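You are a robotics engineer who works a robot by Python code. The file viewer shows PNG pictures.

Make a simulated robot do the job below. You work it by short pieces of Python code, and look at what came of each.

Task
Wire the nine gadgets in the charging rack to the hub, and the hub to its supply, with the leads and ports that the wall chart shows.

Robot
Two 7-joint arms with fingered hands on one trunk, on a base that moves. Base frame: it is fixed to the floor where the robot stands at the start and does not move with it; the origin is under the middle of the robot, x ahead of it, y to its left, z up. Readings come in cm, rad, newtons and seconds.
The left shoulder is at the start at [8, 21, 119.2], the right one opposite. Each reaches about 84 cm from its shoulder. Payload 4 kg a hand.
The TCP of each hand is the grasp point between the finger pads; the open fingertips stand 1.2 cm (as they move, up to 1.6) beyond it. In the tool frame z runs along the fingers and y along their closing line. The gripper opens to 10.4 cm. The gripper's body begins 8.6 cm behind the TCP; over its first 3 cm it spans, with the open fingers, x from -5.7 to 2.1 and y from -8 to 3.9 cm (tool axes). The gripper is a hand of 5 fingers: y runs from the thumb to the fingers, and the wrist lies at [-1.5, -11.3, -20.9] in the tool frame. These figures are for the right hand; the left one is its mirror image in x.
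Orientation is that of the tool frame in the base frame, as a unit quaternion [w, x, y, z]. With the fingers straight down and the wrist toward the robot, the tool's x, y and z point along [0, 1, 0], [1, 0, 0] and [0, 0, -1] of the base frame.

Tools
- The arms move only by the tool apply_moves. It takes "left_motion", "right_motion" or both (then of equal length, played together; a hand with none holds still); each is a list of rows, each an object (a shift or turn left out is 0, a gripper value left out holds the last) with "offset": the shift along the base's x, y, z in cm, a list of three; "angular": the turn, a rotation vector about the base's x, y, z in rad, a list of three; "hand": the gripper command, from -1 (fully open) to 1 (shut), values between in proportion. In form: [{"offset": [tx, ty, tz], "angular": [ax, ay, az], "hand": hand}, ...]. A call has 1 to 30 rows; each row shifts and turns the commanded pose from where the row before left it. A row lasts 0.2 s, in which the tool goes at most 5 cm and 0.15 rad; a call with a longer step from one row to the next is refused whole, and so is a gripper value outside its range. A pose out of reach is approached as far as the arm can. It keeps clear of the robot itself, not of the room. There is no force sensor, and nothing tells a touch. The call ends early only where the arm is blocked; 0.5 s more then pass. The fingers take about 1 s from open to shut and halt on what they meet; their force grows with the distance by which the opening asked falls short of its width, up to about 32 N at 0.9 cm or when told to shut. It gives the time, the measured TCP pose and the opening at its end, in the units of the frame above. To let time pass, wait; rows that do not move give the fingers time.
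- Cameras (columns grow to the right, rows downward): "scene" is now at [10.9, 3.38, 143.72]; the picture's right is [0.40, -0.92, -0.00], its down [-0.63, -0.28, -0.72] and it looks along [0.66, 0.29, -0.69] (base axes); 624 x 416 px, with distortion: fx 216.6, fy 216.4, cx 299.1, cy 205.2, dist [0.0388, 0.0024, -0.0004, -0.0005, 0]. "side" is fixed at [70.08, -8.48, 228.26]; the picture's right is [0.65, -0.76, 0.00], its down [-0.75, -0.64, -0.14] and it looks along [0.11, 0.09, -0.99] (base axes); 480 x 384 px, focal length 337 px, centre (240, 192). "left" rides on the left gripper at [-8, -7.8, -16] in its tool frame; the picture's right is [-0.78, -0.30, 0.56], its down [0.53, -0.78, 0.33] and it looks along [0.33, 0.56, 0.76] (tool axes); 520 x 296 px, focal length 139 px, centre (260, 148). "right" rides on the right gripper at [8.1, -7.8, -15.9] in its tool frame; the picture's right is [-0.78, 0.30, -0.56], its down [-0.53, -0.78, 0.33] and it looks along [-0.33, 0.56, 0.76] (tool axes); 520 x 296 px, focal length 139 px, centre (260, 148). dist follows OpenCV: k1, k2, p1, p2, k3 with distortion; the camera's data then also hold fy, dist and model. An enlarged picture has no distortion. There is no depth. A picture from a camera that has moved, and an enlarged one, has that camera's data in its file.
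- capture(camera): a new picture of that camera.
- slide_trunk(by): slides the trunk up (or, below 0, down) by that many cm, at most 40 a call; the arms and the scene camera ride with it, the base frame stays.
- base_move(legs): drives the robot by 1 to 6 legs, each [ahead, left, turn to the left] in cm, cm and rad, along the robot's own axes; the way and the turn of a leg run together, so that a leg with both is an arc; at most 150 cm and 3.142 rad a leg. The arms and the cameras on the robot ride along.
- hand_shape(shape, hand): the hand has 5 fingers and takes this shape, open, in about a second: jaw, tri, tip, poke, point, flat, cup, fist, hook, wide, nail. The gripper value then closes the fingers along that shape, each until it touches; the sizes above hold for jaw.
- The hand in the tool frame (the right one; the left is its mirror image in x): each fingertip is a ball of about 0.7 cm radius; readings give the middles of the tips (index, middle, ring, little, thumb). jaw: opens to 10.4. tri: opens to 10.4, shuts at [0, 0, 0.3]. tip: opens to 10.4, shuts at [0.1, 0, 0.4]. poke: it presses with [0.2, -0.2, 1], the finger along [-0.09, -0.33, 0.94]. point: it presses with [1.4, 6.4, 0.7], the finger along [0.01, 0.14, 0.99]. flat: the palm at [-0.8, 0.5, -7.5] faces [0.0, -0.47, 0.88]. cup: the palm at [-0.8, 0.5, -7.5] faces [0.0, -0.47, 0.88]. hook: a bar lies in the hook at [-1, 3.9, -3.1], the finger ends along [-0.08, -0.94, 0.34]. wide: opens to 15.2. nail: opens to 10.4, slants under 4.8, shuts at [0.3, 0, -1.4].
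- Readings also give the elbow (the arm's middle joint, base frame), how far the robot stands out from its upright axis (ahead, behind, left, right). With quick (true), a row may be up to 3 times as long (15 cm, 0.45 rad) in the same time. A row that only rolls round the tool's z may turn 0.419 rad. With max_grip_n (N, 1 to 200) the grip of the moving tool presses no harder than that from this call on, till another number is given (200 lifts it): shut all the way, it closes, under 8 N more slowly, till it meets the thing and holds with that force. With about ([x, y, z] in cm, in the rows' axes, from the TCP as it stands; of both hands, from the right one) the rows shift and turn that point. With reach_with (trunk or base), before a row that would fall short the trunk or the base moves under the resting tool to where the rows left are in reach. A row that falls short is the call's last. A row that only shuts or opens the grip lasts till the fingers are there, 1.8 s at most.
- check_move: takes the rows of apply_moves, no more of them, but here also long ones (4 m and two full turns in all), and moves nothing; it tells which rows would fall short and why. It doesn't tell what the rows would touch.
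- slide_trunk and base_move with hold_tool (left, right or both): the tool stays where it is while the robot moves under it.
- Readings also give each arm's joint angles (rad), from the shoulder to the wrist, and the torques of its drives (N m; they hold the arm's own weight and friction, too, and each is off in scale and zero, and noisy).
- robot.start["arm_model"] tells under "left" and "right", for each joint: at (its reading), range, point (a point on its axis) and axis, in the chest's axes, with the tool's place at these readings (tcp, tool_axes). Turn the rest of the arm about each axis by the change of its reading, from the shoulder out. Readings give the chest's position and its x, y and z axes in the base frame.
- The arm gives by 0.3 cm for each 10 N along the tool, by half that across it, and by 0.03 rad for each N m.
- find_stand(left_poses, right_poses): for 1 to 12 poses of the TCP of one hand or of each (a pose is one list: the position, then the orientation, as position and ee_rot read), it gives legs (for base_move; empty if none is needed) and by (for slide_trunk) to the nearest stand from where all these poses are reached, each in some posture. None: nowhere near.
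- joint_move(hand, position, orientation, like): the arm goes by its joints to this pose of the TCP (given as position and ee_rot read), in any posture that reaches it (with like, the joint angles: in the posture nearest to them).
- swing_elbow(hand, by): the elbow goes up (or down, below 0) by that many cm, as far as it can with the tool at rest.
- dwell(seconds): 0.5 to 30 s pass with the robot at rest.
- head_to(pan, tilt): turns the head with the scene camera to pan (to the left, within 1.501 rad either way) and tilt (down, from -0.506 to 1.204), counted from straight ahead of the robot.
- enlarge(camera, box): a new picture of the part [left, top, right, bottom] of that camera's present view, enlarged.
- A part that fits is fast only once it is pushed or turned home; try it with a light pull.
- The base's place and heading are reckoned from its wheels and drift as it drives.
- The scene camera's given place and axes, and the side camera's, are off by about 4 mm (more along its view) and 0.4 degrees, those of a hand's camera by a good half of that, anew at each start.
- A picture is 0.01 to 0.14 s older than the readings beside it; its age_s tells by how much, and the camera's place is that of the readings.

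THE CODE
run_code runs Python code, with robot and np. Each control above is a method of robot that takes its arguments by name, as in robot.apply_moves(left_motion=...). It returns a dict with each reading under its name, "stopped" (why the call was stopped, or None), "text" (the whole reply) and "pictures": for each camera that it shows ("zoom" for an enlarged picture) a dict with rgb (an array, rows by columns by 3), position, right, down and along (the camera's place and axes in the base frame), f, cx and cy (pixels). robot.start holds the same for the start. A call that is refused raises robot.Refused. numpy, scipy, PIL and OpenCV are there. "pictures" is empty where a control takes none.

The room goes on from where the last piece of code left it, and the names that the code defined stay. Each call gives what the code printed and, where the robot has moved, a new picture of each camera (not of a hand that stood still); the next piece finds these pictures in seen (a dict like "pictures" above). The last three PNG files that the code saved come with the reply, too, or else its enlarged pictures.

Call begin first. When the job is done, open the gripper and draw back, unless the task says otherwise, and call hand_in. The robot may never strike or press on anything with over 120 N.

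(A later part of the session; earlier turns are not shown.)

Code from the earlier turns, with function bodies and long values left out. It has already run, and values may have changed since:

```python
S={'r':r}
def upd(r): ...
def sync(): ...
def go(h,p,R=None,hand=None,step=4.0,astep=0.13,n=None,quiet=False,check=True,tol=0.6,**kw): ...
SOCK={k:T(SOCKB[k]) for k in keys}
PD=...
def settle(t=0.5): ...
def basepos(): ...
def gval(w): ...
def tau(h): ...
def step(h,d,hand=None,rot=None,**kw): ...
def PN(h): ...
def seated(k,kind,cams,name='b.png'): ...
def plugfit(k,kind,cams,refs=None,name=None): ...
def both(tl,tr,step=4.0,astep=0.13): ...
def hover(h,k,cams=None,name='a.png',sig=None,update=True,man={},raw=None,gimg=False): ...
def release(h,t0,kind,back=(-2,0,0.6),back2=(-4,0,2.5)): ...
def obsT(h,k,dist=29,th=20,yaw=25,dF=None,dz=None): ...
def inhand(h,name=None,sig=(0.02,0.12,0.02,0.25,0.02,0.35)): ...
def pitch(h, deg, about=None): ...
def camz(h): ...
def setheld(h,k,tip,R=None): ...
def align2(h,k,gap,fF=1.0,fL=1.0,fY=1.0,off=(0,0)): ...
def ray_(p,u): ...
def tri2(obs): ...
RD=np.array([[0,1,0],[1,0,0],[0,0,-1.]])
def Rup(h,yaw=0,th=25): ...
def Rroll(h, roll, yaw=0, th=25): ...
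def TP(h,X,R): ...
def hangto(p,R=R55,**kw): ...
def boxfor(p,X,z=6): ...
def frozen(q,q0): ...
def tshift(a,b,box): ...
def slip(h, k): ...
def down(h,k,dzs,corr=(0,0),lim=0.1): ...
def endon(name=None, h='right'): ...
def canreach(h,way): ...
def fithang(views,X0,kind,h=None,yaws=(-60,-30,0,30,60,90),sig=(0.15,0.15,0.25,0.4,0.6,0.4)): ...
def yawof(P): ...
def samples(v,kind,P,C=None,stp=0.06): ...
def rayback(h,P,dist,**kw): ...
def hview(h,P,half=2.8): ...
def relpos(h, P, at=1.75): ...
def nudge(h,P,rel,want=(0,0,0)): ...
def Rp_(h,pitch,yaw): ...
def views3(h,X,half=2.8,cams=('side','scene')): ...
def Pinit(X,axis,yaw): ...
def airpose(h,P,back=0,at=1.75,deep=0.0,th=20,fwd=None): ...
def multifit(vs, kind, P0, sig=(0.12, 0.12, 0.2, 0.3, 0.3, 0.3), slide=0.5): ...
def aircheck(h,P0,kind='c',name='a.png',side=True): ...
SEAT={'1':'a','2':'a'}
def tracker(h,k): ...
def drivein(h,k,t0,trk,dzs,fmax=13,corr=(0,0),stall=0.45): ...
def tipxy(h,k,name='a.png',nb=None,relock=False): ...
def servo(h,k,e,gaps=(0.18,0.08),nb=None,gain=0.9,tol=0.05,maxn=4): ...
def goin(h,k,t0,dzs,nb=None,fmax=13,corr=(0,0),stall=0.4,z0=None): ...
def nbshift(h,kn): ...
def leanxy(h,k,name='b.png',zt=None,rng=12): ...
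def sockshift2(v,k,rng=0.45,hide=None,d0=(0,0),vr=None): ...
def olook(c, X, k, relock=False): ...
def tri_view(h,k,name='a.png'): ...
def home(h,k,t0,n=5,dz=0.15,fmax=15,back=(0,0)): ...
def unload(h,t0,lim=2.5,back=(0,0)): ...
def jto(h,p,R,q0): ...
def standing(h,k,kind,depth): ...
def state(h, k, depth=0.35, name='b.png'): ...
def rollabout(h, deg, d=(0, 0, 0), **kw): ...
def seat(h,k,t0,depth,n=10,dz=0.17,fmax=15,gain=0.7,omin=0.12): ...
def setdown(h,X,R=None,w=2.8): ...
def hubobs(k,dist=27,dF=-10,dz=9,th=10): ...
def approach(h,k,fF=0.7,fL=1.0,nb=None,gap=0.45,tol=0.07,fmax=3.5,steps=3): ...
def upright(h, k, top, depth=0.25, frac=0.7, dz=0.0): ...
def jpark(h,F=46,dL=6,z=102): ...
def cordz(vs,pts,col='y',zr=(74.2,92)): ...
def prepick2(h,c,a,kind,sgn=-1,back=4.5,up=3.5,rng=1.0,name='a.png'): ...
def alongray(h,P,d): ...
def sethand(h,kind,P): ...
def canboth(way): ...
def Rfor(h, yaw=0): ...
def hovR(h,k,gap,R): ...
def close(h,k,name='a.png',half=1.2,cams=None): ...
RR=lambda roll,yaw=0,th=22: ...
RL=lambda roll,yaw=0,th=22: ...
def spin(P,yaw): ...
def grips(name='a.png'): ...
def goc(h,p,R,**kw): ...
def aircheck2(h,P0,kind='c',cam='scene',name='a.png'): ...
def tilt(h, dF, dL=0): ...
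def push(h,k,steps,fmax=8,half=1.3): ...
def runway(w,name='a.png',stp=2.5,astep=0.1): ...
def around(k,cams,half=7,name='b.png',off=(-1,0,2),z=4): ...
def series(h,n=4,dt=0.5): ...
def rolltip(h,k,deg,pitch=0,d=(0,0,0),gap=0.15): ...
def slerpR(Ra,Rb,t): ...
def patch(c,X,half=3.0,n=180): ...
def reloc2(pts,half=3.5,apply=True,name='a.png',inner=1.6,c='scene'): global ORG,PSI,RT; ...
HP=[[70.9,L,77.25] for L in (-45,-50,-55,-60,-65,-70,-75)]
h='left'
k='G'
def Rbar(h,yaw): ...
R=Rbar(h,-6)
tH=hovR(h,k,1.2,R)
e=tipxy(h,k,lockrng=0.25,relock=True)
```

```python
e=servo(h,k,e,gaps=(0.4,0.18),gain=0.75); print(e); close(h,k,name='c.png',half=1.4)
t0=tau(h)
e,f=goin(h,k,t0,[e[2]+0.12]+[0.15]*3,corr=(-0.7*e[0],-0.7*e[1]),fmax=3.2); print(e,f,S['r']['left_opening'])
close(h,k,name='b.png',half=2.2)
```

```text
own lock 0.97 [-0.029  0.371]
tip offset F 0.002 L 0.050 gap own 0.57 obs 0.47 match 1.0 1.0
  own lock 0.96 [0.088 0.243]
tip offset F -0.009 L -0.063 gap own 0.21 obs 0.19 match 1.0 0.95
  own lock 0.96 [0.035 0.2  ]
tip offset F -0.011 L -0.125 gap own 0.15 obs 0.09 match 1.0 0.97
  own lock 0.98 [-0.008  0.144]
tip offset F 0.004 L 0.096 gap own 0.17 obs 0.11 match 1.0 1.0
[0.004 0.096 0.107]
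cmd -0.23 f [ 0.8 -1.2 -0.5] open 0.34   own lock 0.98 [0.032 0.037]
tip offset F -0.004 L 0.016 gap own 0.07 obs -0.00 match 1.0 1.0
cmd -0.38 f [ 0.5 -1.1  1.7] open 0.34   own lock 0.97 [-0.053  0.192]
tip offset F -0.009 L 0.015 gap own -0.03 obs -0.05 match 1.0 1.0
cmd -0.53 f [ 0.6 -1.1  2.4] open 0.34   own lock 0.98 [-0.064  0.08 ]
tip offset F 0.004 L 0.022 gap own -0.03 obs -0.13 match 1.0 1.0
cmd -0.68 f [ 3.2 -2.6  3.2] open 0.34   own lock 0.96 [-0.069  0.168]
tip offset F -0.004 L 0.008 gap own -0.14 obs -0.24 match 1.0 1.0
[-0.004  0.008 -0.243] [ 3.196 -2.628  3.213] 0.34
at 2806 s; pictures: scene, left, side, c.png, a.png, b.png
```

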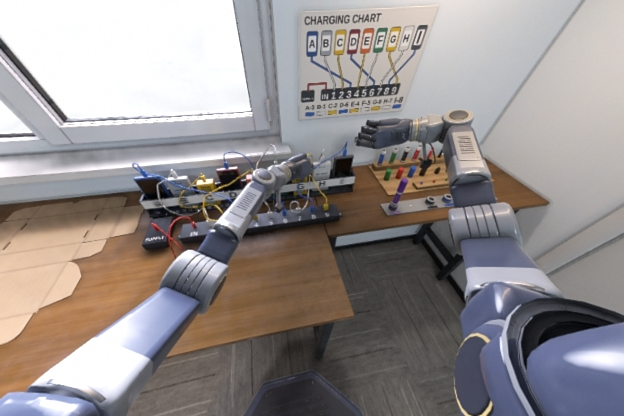

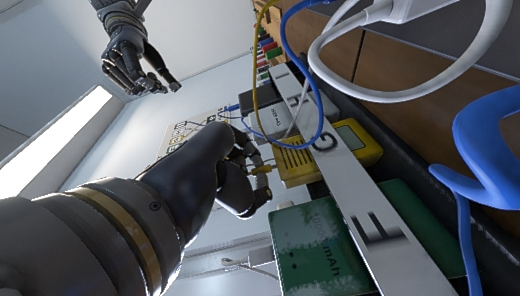

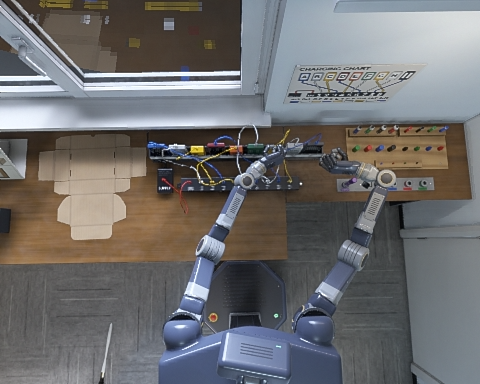

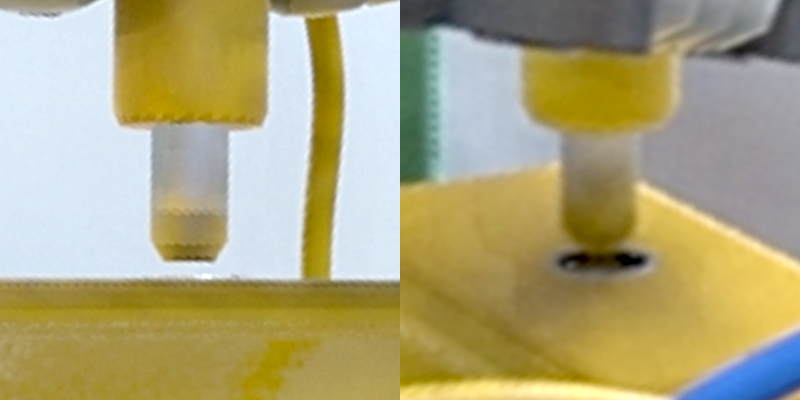

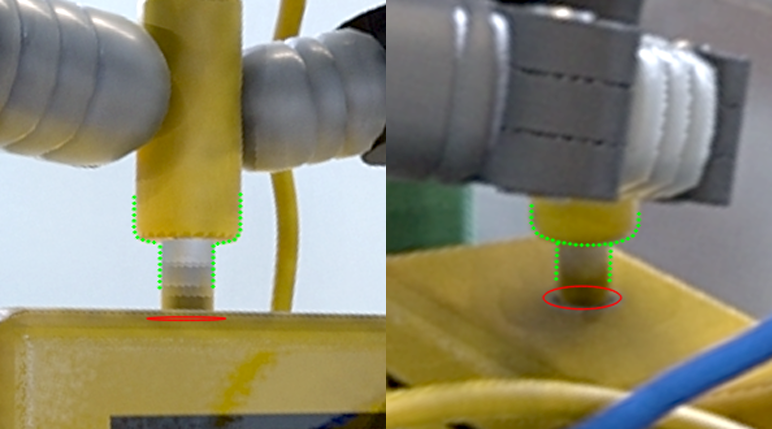

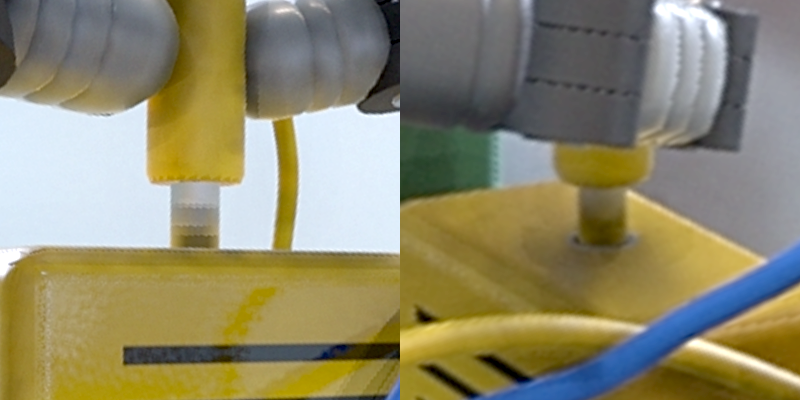

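```python
step(h,[0,0,0],hand=1.0,max_grip_n=12); settle(); S['dep']=0.22
push(h,k,[[0.0,0.0,-0.16],[0,0.0,-0.16],[0,0,-0.16],[0,0,-0.16]],fmax=7,half=1.6)
```

```text
[ 1.  -0.7  5.8] 0.36 (array([ 0.6, -2.1]), 0.37) pinch [0.   0.02 2.11]
[ 1.8 -1.3  6. ] 0.36 (array([ 1.7, -2.2]), 0.43) pinch [ 0.14 -0.04  1.97]
[ 8.1 -5.8  5.1] 0.36 (array([ 1.6, -4.4]), 0.49) pinch [ 0.02 -0.04  1.92]
[ 3.3 -2.6  8.6] 0.36 (array([ 3.4, -3.1]), 0.5) pinch [ 0.1  -0.05  1.84]
at 2809 s; pictures: scene, left, side, a.png
```

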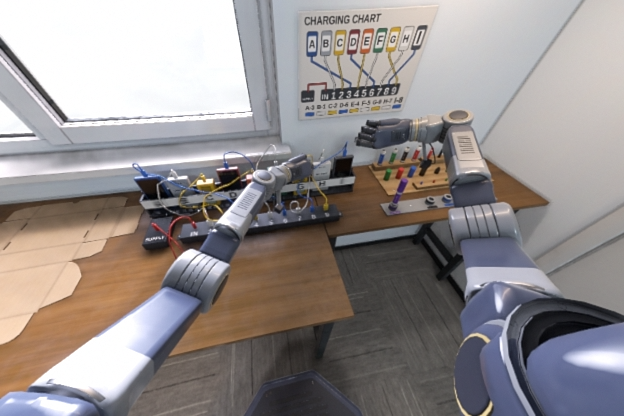

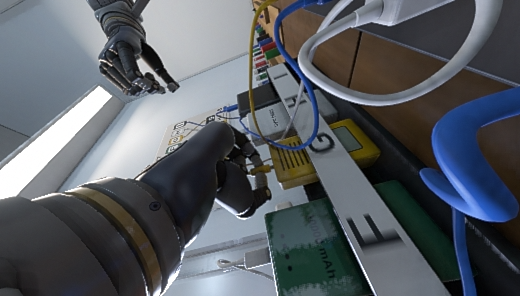

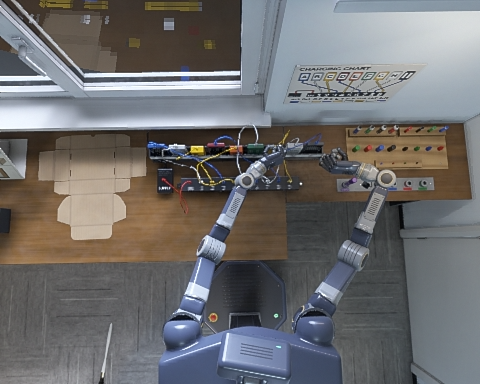

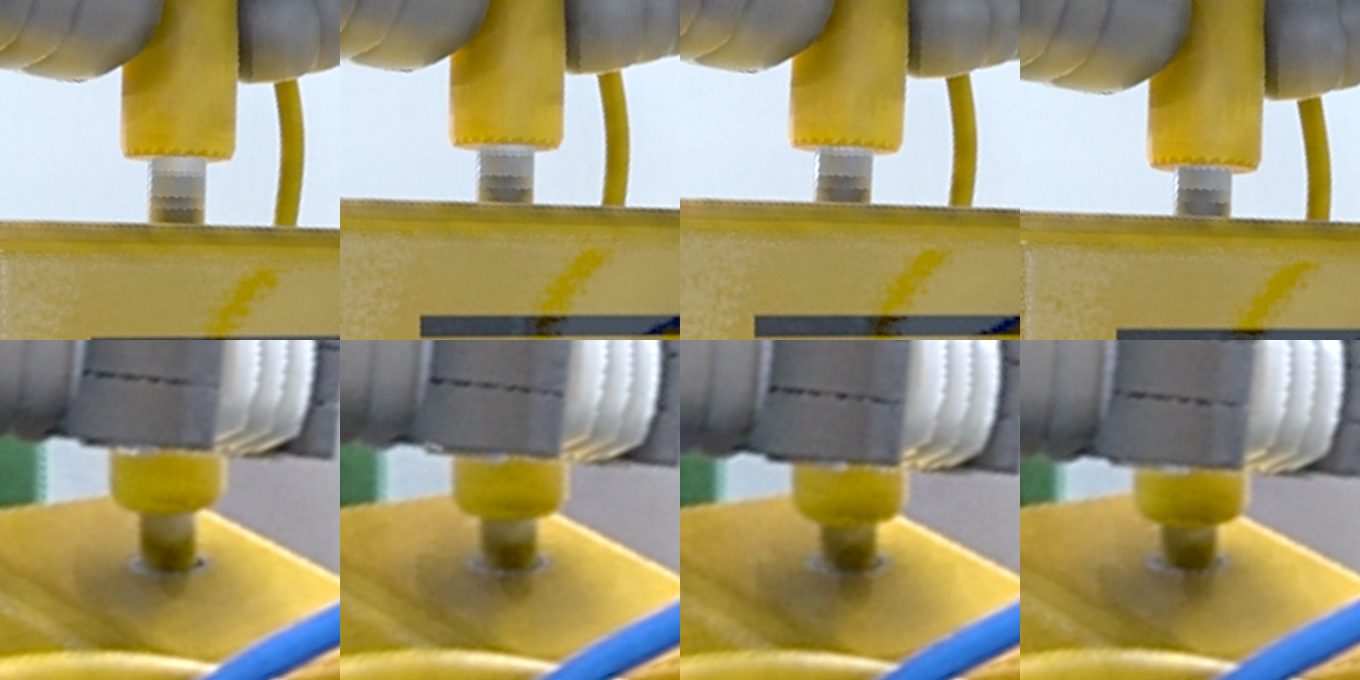

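```python
step(h,[0,0,0],hand=1.0,max_grip_n=20); settle(); print(S['r']['left_opening'])
push(h,k,[[-0.03,0.05,-0.17],[0,0.02,-0.17],[0,0,-0.17],[0,0,-0.17]],fmax=13,half=1.6)
```

```text
0.35
[ 8.1 -6.7  8.3] 0.35 (array([ 5. , -7.5]), 0.27) pinch [ 0.1  -0.13  1.82]
[ 4.  -3.6 12.3] 0.35 (array([-3.2, -1.6]), 0.33) pinch [ 0.15 -0.16  1.67]
[ 8.5 -6.3  8.1] 0.35 (array([-2.1, -8. ]), 0.65) pinch [-0.02 -0.04  1.37]
[10.2 -6.6  9.4] 0.35 (array([-0.5, -2. ]), 0.77) pinch [-0.02 -0.13  1.4 ]
at 2812 s; pictures: scene, left, side, a.png
```

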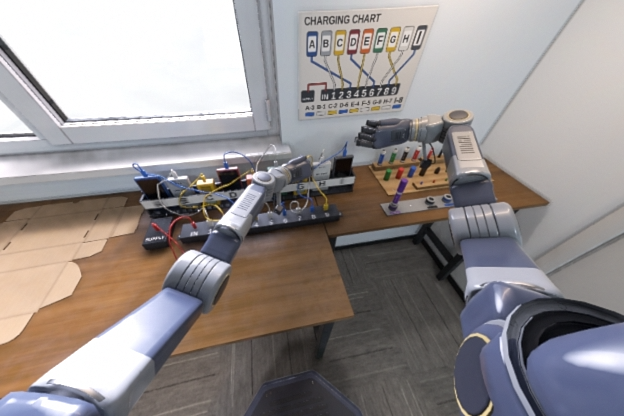

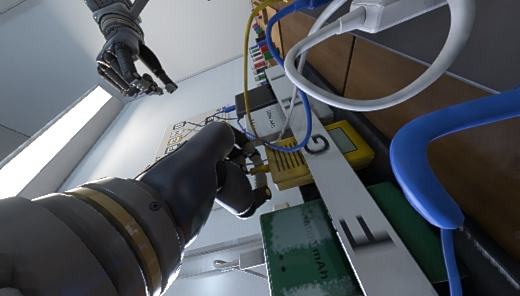

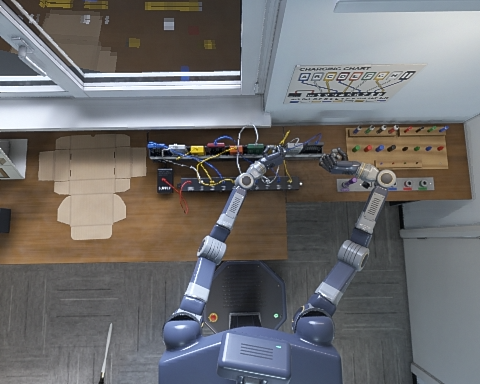

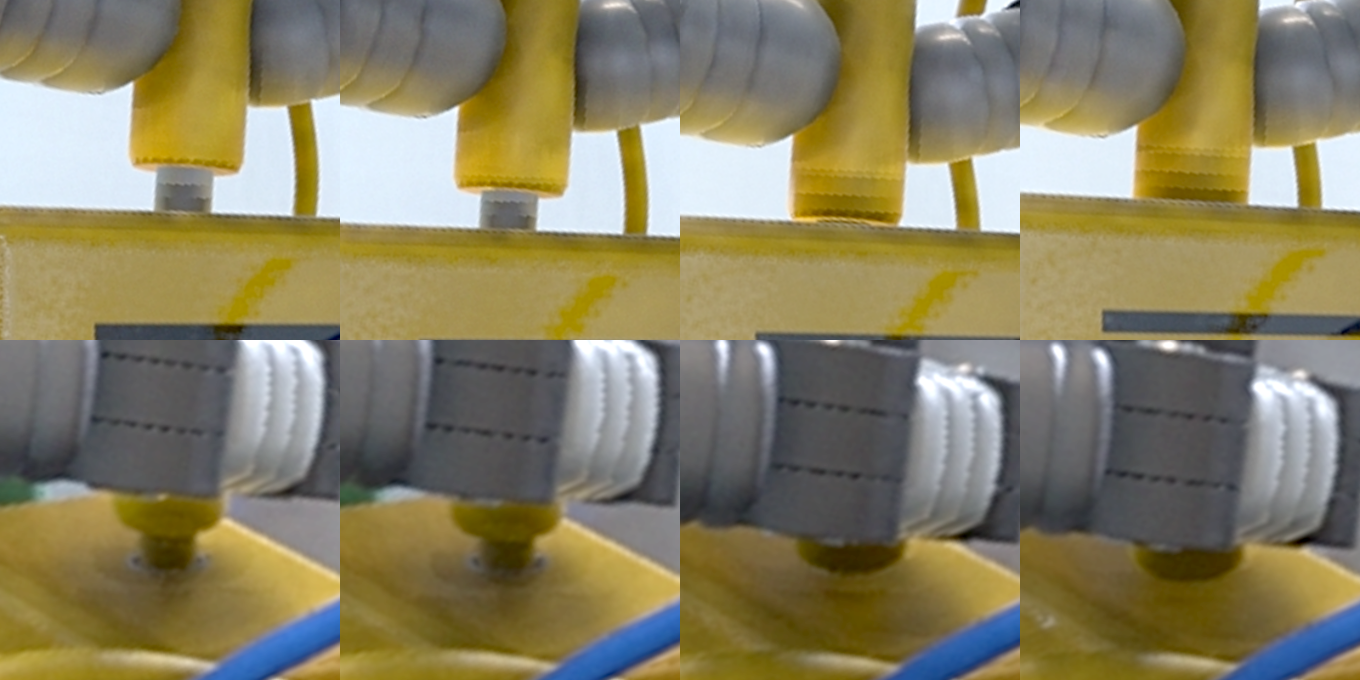

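```python
push(h,k,[[-0.04,0.04,-0.16],[0,0.0,-0.16],[0,0,-0.15]],fmax=13,half=1.6)
```

```text
[12.6 -8.6 10.4] 0.35 (array([-7.5, -9.5]), 0.77) pinch [-0.03 -0.1   1.39]
[ 8.8 -4.9 13.5] 0.36 (array([-2.3, -6.2]), 0.84) pinch [ 0.01 -0.09  1.34]
at 2813 s; pictures: scene, side, a.png
```

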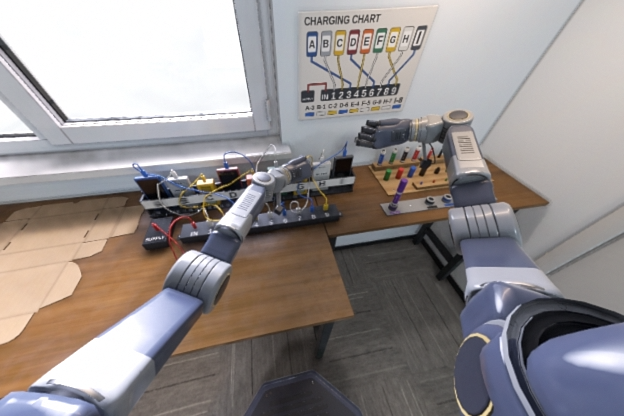

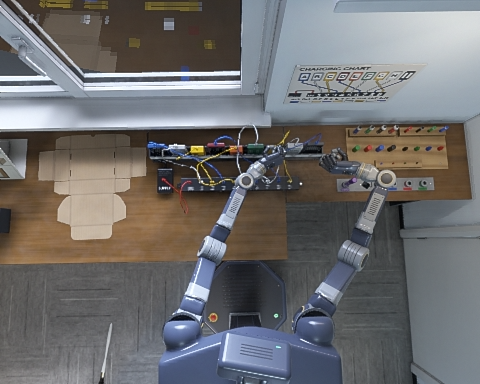

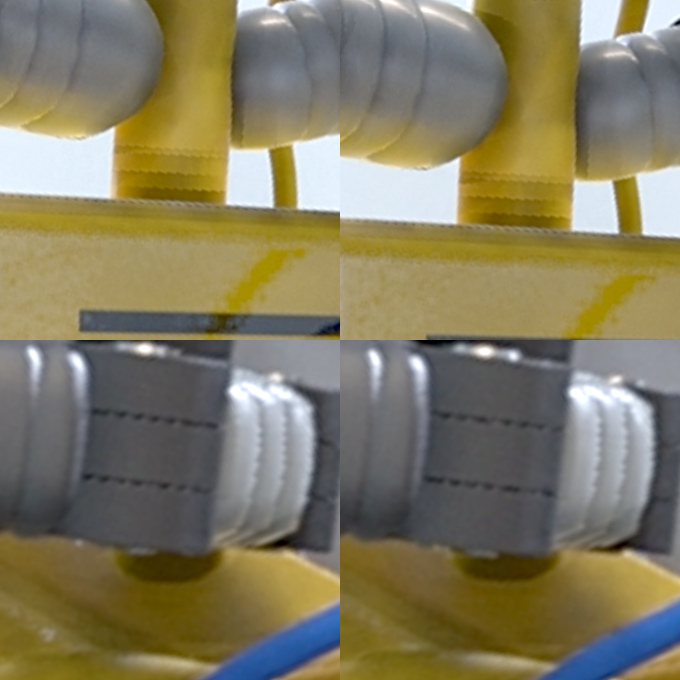

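```python
import inspect
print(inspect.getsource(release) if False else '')
release('left',t0,'o',back=(-1.6,0,1),back2=(-3,0,6)); SEAT['G']='o'
seated('G','o',('left','right','side'))
```

```text
at 2819 s; pictures: scene, left, side, b.png
```

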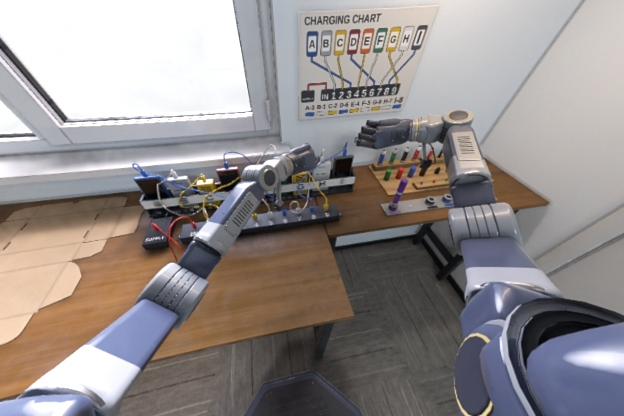

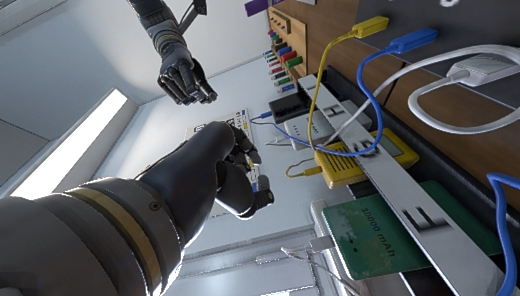

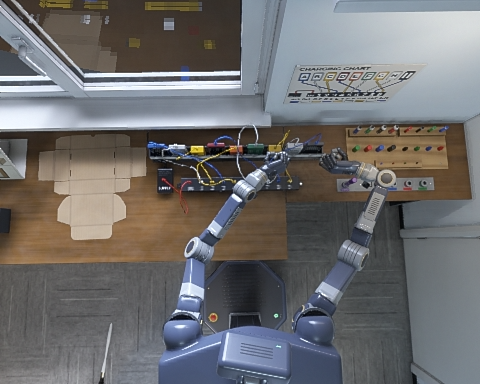

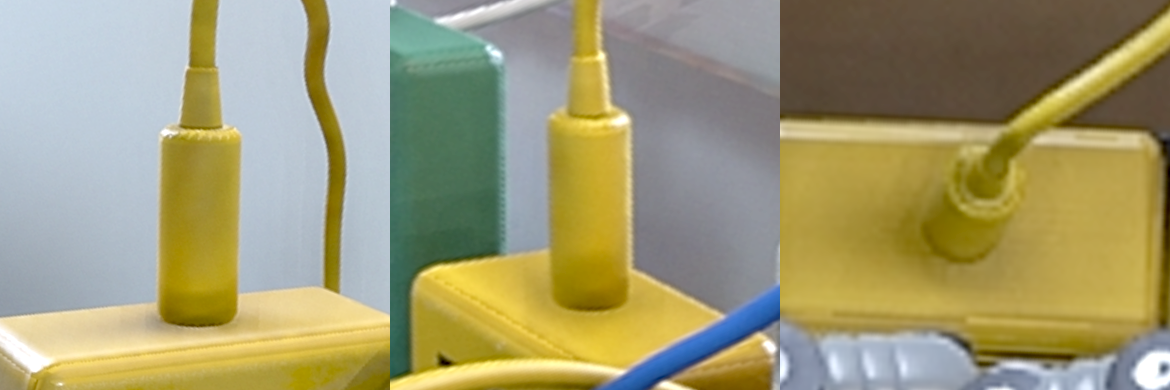

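```python
step('left',[-3,0,7],n=3)
both(TP('left',[54,-35,106],RL(0,-10)),TP('right',[56,-80,106],RR(0,10)),step=3)
settle(); sync()
r=robot.capture(camera='side')
print(r['text'][:1500])
from PIL import Image
z=robot.enlarge(camera='side',box=[140,110,330,220])['pictures']['zoom']['rgb']
Image.fromarray(z).save('a.png')
```

```text
left p [ 55.729 -35.364 105.49 ] err [ 0.324 -0.116 -0.171] rot err deg [ 0.021 -0.098  0.181] open 1.6 q [ 0.801  0.66  -0.307  2.178  1.396 -1.634 -1.63 ]
right p [ 57.36  -79.766 105.54 ] err [-0.045 -0.014 -0.121] rot err deg [ 0.138  0.231 -0.   ] open 2.14 q [ 1.3    0.859 -0.695  1.988  1.723 -1.421 -1.799]
taken
at 2824 s; pictures: scene, right, left, side, a.png
```

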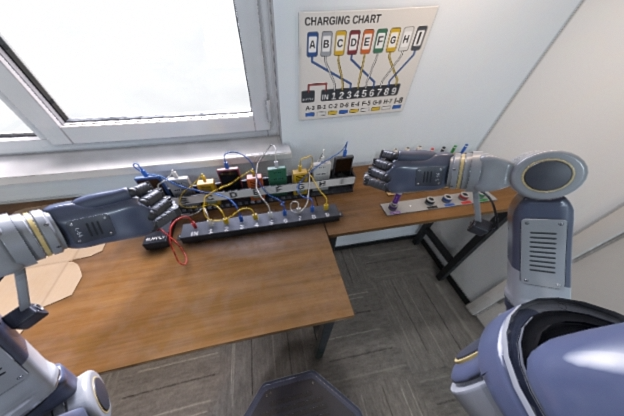

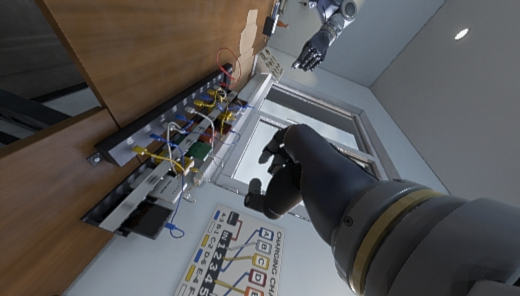

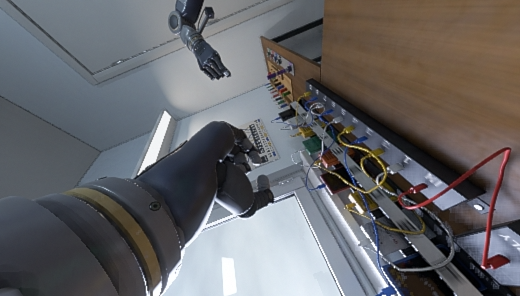

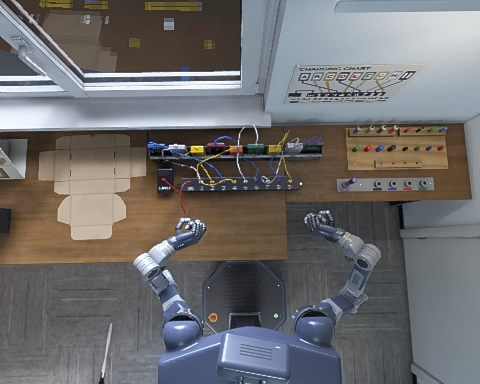

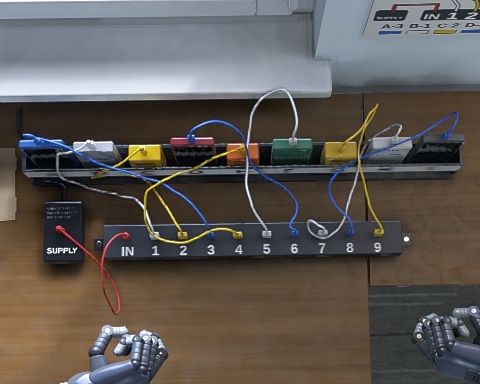

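```python
z=robot.enlarge(camera='scene',box=[280,0,460,125])['pictures']['zoom']['rgb']
Image.fromarray(z).save('a.png')
z=robot.enlarge(camera='scene',box=[125,135,245,270])['pictures']['zoom']['rgb']
Image.fromarray(z).save('b.png')
z=robot.enlarge(camera='scene',box=[235,135,365,235])['pictures']['zoom']['rgb']
Image.fromarray(z).save('c.png')
print(SEAT)
print(SOCK)
```

```text
{'1': 'a', '2': 'a', '3': 'c', 'A': 'c', 'S': 'o', 'IN': 'o', '4': 'a', 'E': 'o', '5': 'a', 'F': 'c', '6': 'c', 'D': 'c', '7': 'a', 'H': 'c', '8': 'c', 'I': 'c', '9': 'a', 'G': 'o'}
{'IN': array([ 73.   , -30.004,  77.235]), '1': array([ 73.   , -35.006,  77.239]), '2': array([ 73.001, -40.008,  77.243]), '3': array([ 73.002, -45.009,  77.248]), '4': array([ 73.   , -50.009,  77.247]), '5': array([ 72.997, -55.011,  77.247]), '6': array([ 72.999, -60.01 ,  77.257]), '7': array([ 73.   , -65.022,  77.25 ]), '8': array([ 72.999, -70.03 ,  77.256]), '9': array([ 73.002, -75.039,  77.25 ]), 'D': array([ 87.188, -42.494,  89.668]), 'E': array([ 86.445, -51.005,  85.656]), 'F': array([ 86.953, -59.511,  88.064]), 'G': array([ 86.462, -68.024,  85.659]), 'H': array([ 86.983, -76.562,  88.048]), 'I': array([ 87.264, -85.087,  89.63 ]), 'A': array([ 87.191, -16.998,  89.656]), 'B': array([ 86.93 , -25.508,  88.073]), 'C': array([ 86.446, -34.001,  85.652]), 'S': array([ 74.397, -18.21 ,  77.232])}
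at 2824 s; pictures: a.png, b.png, c.png
```

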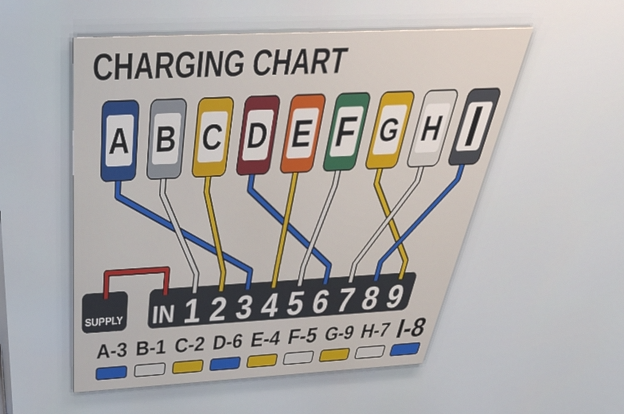

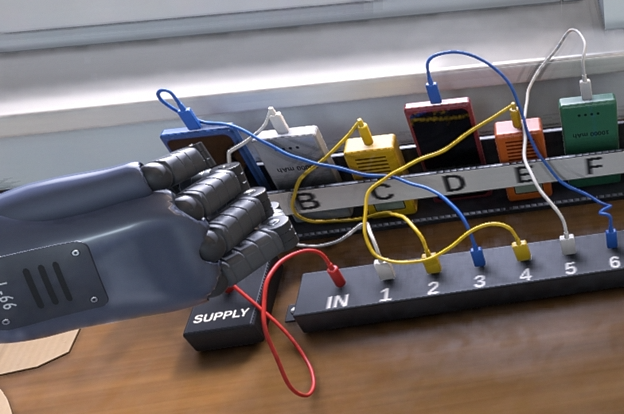

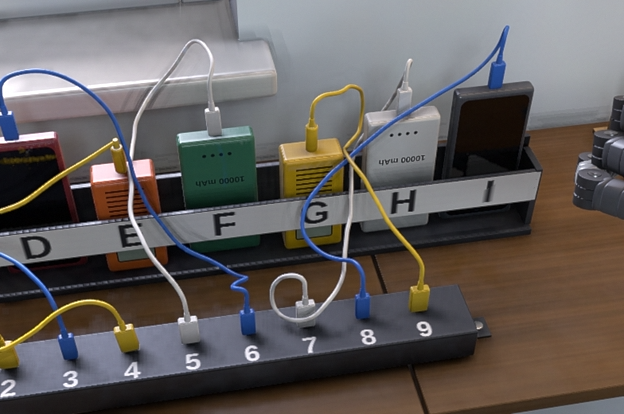

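```python
KIND={**{k:'a' for k in '124579'},**{k:'c' for k in '368ABDFHI'},**{k:'o' for k in ['S','IN','C','E','G']}}
def sheet(ks,cam,name,ncol=4):
    ims=[]
    from PIL import ImageDraw
    for k in ks:
        try:
            seated(k,KIND[k],(cam,),'tmp_.png')
            import os
            f='tmp_.png' if os.path.exists('tmp_.png') else 'tmp_.png.png'
            im=Image.open(f).convert('RGB').resize((320,320))
        except Exception as e:
            print(k,repr(e)); im=Image.new('RGB',(320,320))
        ImageDraw.Draw(im).text((4,4),k,fill=(255,0,255))
        ims.append(im)
    W=Image.new('RGB',(320*ncol,320*((len(ims)+ncol-1)//ncol)))
    for i,im in enumerate(ims): W.paste(im,(320*(i%ncol),320*(i//ncol)))
    W.save(name)
import os
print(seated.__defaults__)
sheet(['S','IN','1','2','3','4','5','6','A','B','C','D'],'left','a.png')
for f in ['tmp_.png','tmp_.png.png']:
    if os.path.exists(f): os.remove(f)
```

```text
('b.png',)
at 2824 s; pictures: a.png
```

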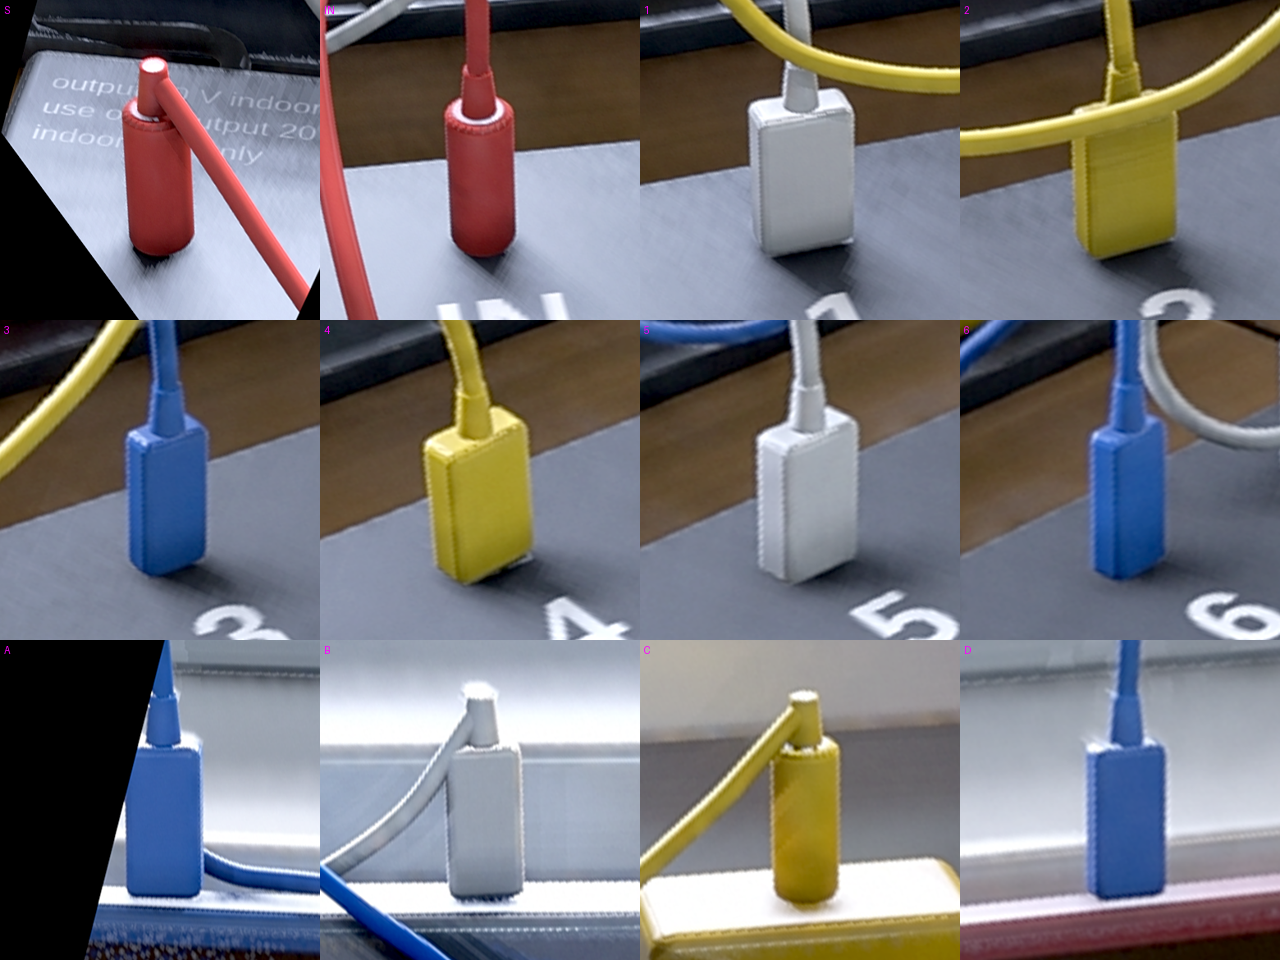

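```python
sheet(['7','8','9','E','F','G','H','I'],'left','a.png')
sheet(['4','5','6','7','8','9','H','I'],'right','b.png')
for f in ['tmp_.png','tmp_.png.png']:
    if os.path.exists(f): os.remove(f)
seated('4','a',('left','right','scene','side'),'c.png')
```

```text
at 2824 s; pictures: a.png, b.png, c.png
```

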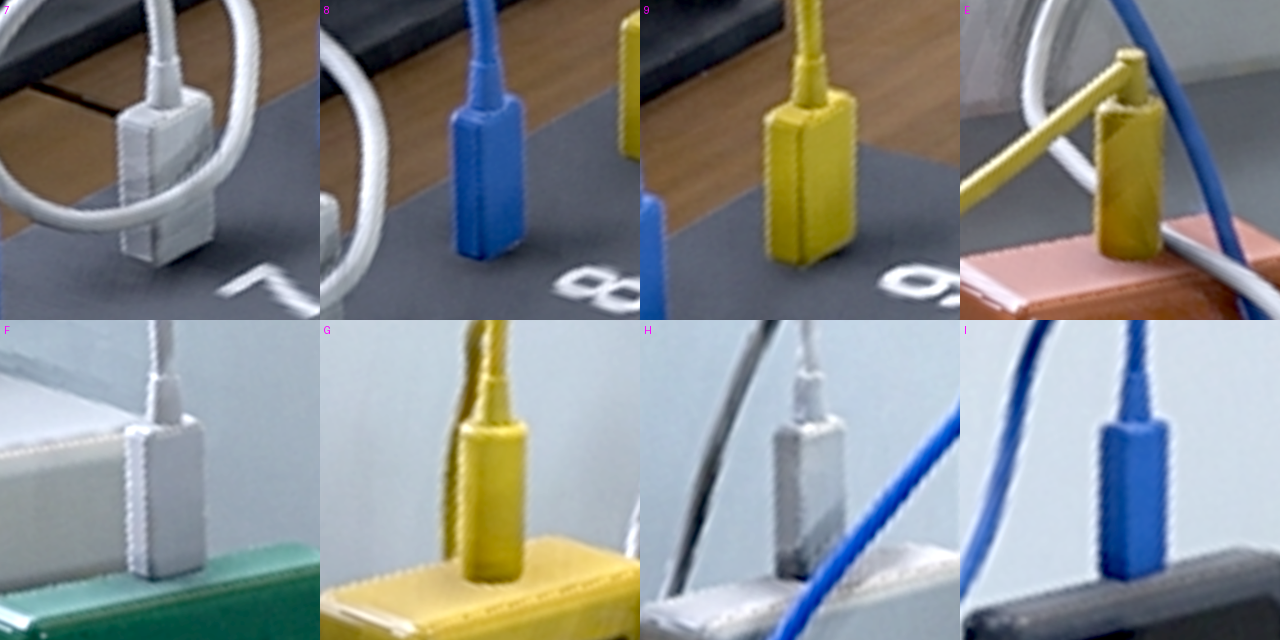

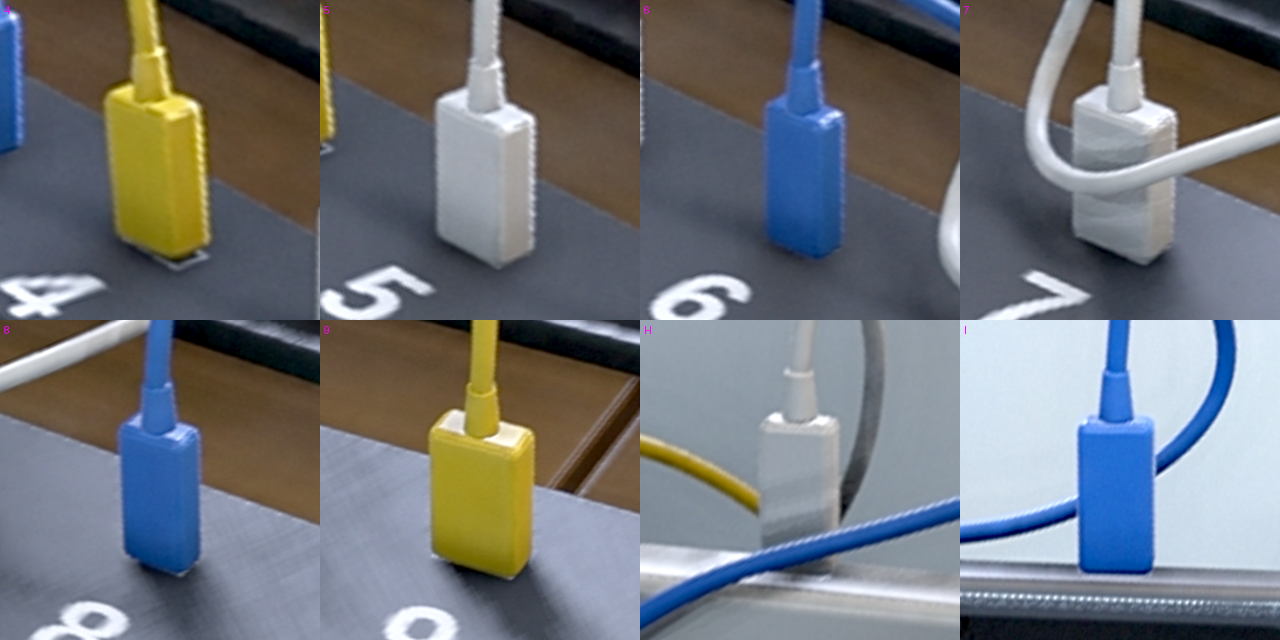

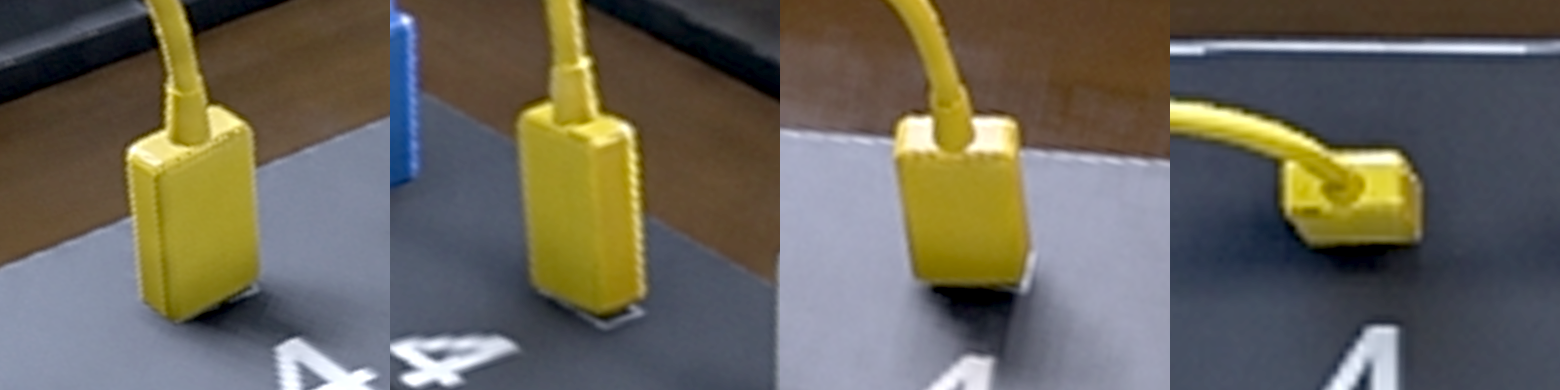

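```python
print(PD['a'], HP, RD, basepos())
```

```text
{'L': 2.6, 'W': 1.6, 'T': 0.8, 'r': 0.15, 'l': 0.95, 'w': 1.2, 't': 0.45} [[70.9, -45, 77.25], [70.9, -50, 77.25], [70.9, -55, 77.25], [70.9, -60, 77.25], [70.9, -65, 77.25], [70.9, -70, 77.25], [70.9, -75, 77.25]] [[ 0.  1.  0.]
 [ 1.  0.  0.]
 [ 0.  0. -1.]] (array([ 10.654, -53.895]), np.float64(0.008295017493530898))
at 2824 s; pictures: none, as the robot has not moved
```

```python
k='4'; h='left'
P0=(SOCK[k]+[0,0,0.07],RD)
print(S['r']['left_shape'],S['r']['right_shape'])
p,R=airpose(h,P0,th=26,fwd=[1,0,0]); print(p,R, 'cam',p+R@np.array([-8,-7.8,-15.9]))
Xg=p+R@PN(h); print(Xg)
print(canreach('left',[(Xg+[-12,0,12],R),(Xg+[-5,0,2.5],R),(Xg,R)]))
to=obsT('right',k,dF=-10,dist=27,dz=9,th=10); Xo=to[0]+to[1]@PN('right'); print(Xo)
print(canreach('right',[(Xo+[0,0,6],to[1]),(Xo,to[1])]))
reloc2(HP,half=3.0,inner=0.9)
P=plugfit('4','a',('left','right','scene'),name='b.png'); print(P)
```

```text
nail nail
[ 74.355 -50.129  78.651] [[ 0.438  0.     0.899]
 [ 0.    -1.     0.   ]
 [ 0.899 -0.    -0.438]] cam [ 56.557 -42.329  78.431]
[ 72.956 -50.129  79.089]
(True, 'every row is in reach\nleft fingertips at the last pose, as now bent (base frame): [[87.2, 12.7, 79.1], [84.1, 12.2, 81.5], [83.9, 12.5, 83.4], [83.7, 12.5, 84.8')
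[ 73.841 -63.348  91.498]
(True, 'every row is in reach\nright fingertips at the last pose, as now bent (base frame): [[94.6, 5.8, 91.6], [95.6, 2.1, 93.1], [95.7, 1.6, 94.9], [95.7, 1.1, 96.1], ')
[ 70.9 -45.   77.2] 0.96 [0. 0.]
[ 70.9 -50.   77.2] 0.94 [0. 0.]
[ 70.9 -55.   77.2] 0.94 [0. 0.]
[ 70.9 -60.   77.2] 0.97 [0. 0.]
[ 70.9 -65.   77.2] 0.96 [0. 0.]
[ 70.9 -70.   77.2] 0.98 [0. 0.]
[ 70.9 -75.   77.2] 0.98 [0.   0.03]
n 7 deg -0.0 shift [0.    0.004] res [0.   0.   0.   0.   0.   0.   0.02]
shoulder - socket [-0.003 -0.038  0.107] [(189, 0.74), (196, 0.79), (170, 0.92)]
(array([ 72.997, -50.047,  77.354]), array([[ 0.019,  0.999,  0.038],
       [ 0.995, -0.015, -0.103],
       [-0.103,  0.04 , -0.994]]))
at 2824 s; pictures: scene, side, a.png, b.png
```

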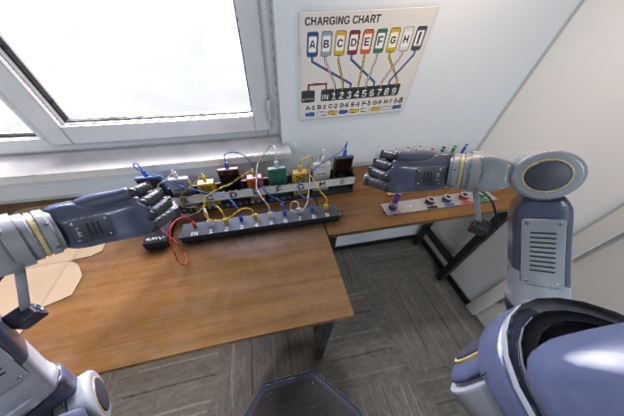

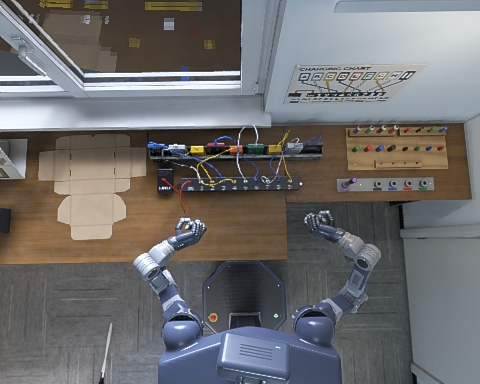

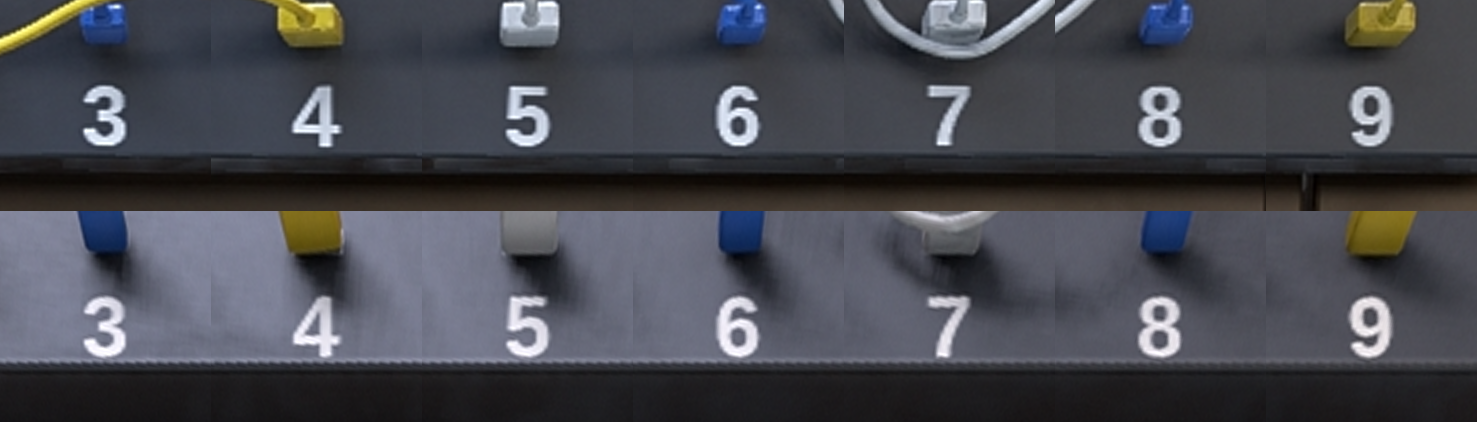

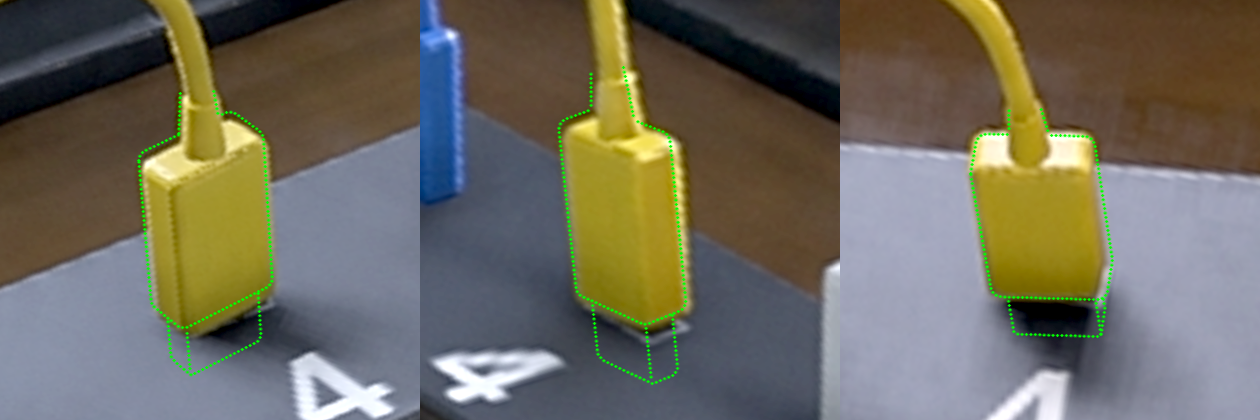

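```python
R4=R; Xg=Xg+[0,0.15,0]
both(TP('left',Xg+[-11,0,13],R4),TP('right',Xo+[-3,-4,7],to[1]),step=3)
step('left',[0,0,0],hand=gval(2.7))
both(TP('left',Xg+[-5,0,2.5],R4),TP('right',Xo+[0,-4,2],to[1]),step=2)
settle()
print(np.array(S['r']['left_fingertips']), S['r']['left_opening'])
around('4',('left','right','side'),half=7,name='b.png')
```

```text
left p [ 63.258 -50.033  91.57 ] err [-0.097 -0.054 -0.081] rot err deg [ 0.272 -0.085 -0.28 ] open 1.6 q [ 0.368  0.307 -0.667  2.009  0.548 -1.059 -1.546]
right p [ 72.219 -66.642  98.35 ] err [ 0.048  0.086 -0.113] rot err deg [-0.088  0.026 -0.35 ] open 2.14 q [ 0.778  0.794 -0.794  1.48   1.73  -1.087 -2.433]
left p [ 69.184 -50.074  81.24 ] err [-0.172 -0.095  0.089] rot err deg [ 0.272 -0.085 -0.28 ] open 2.73 q [ 0.379  0.284 -0.681  1.623  0.733 -0.731 -1.857]
right p [ 75.195 -66.734  93.47 ] err [ 0.025 -0.006  0.007] rot err deg [-0.088  0.026 -0.35 ] open 2.14 q [ 0.696  0.768 -0.761  1.288  1.768 -1.082 -2.63 ]
[[-0.13  2.16 -1.34]
 [ 0.8  -0.48 -4.73]
 [ 2.61 -0.71 -5.5 ]
 [ 3.73 -0.87 -6.25]
 [-0.19 -2.11 -1.51]] 2.73
at 2831 s; pictures: scene, right, left, side, b.png
```

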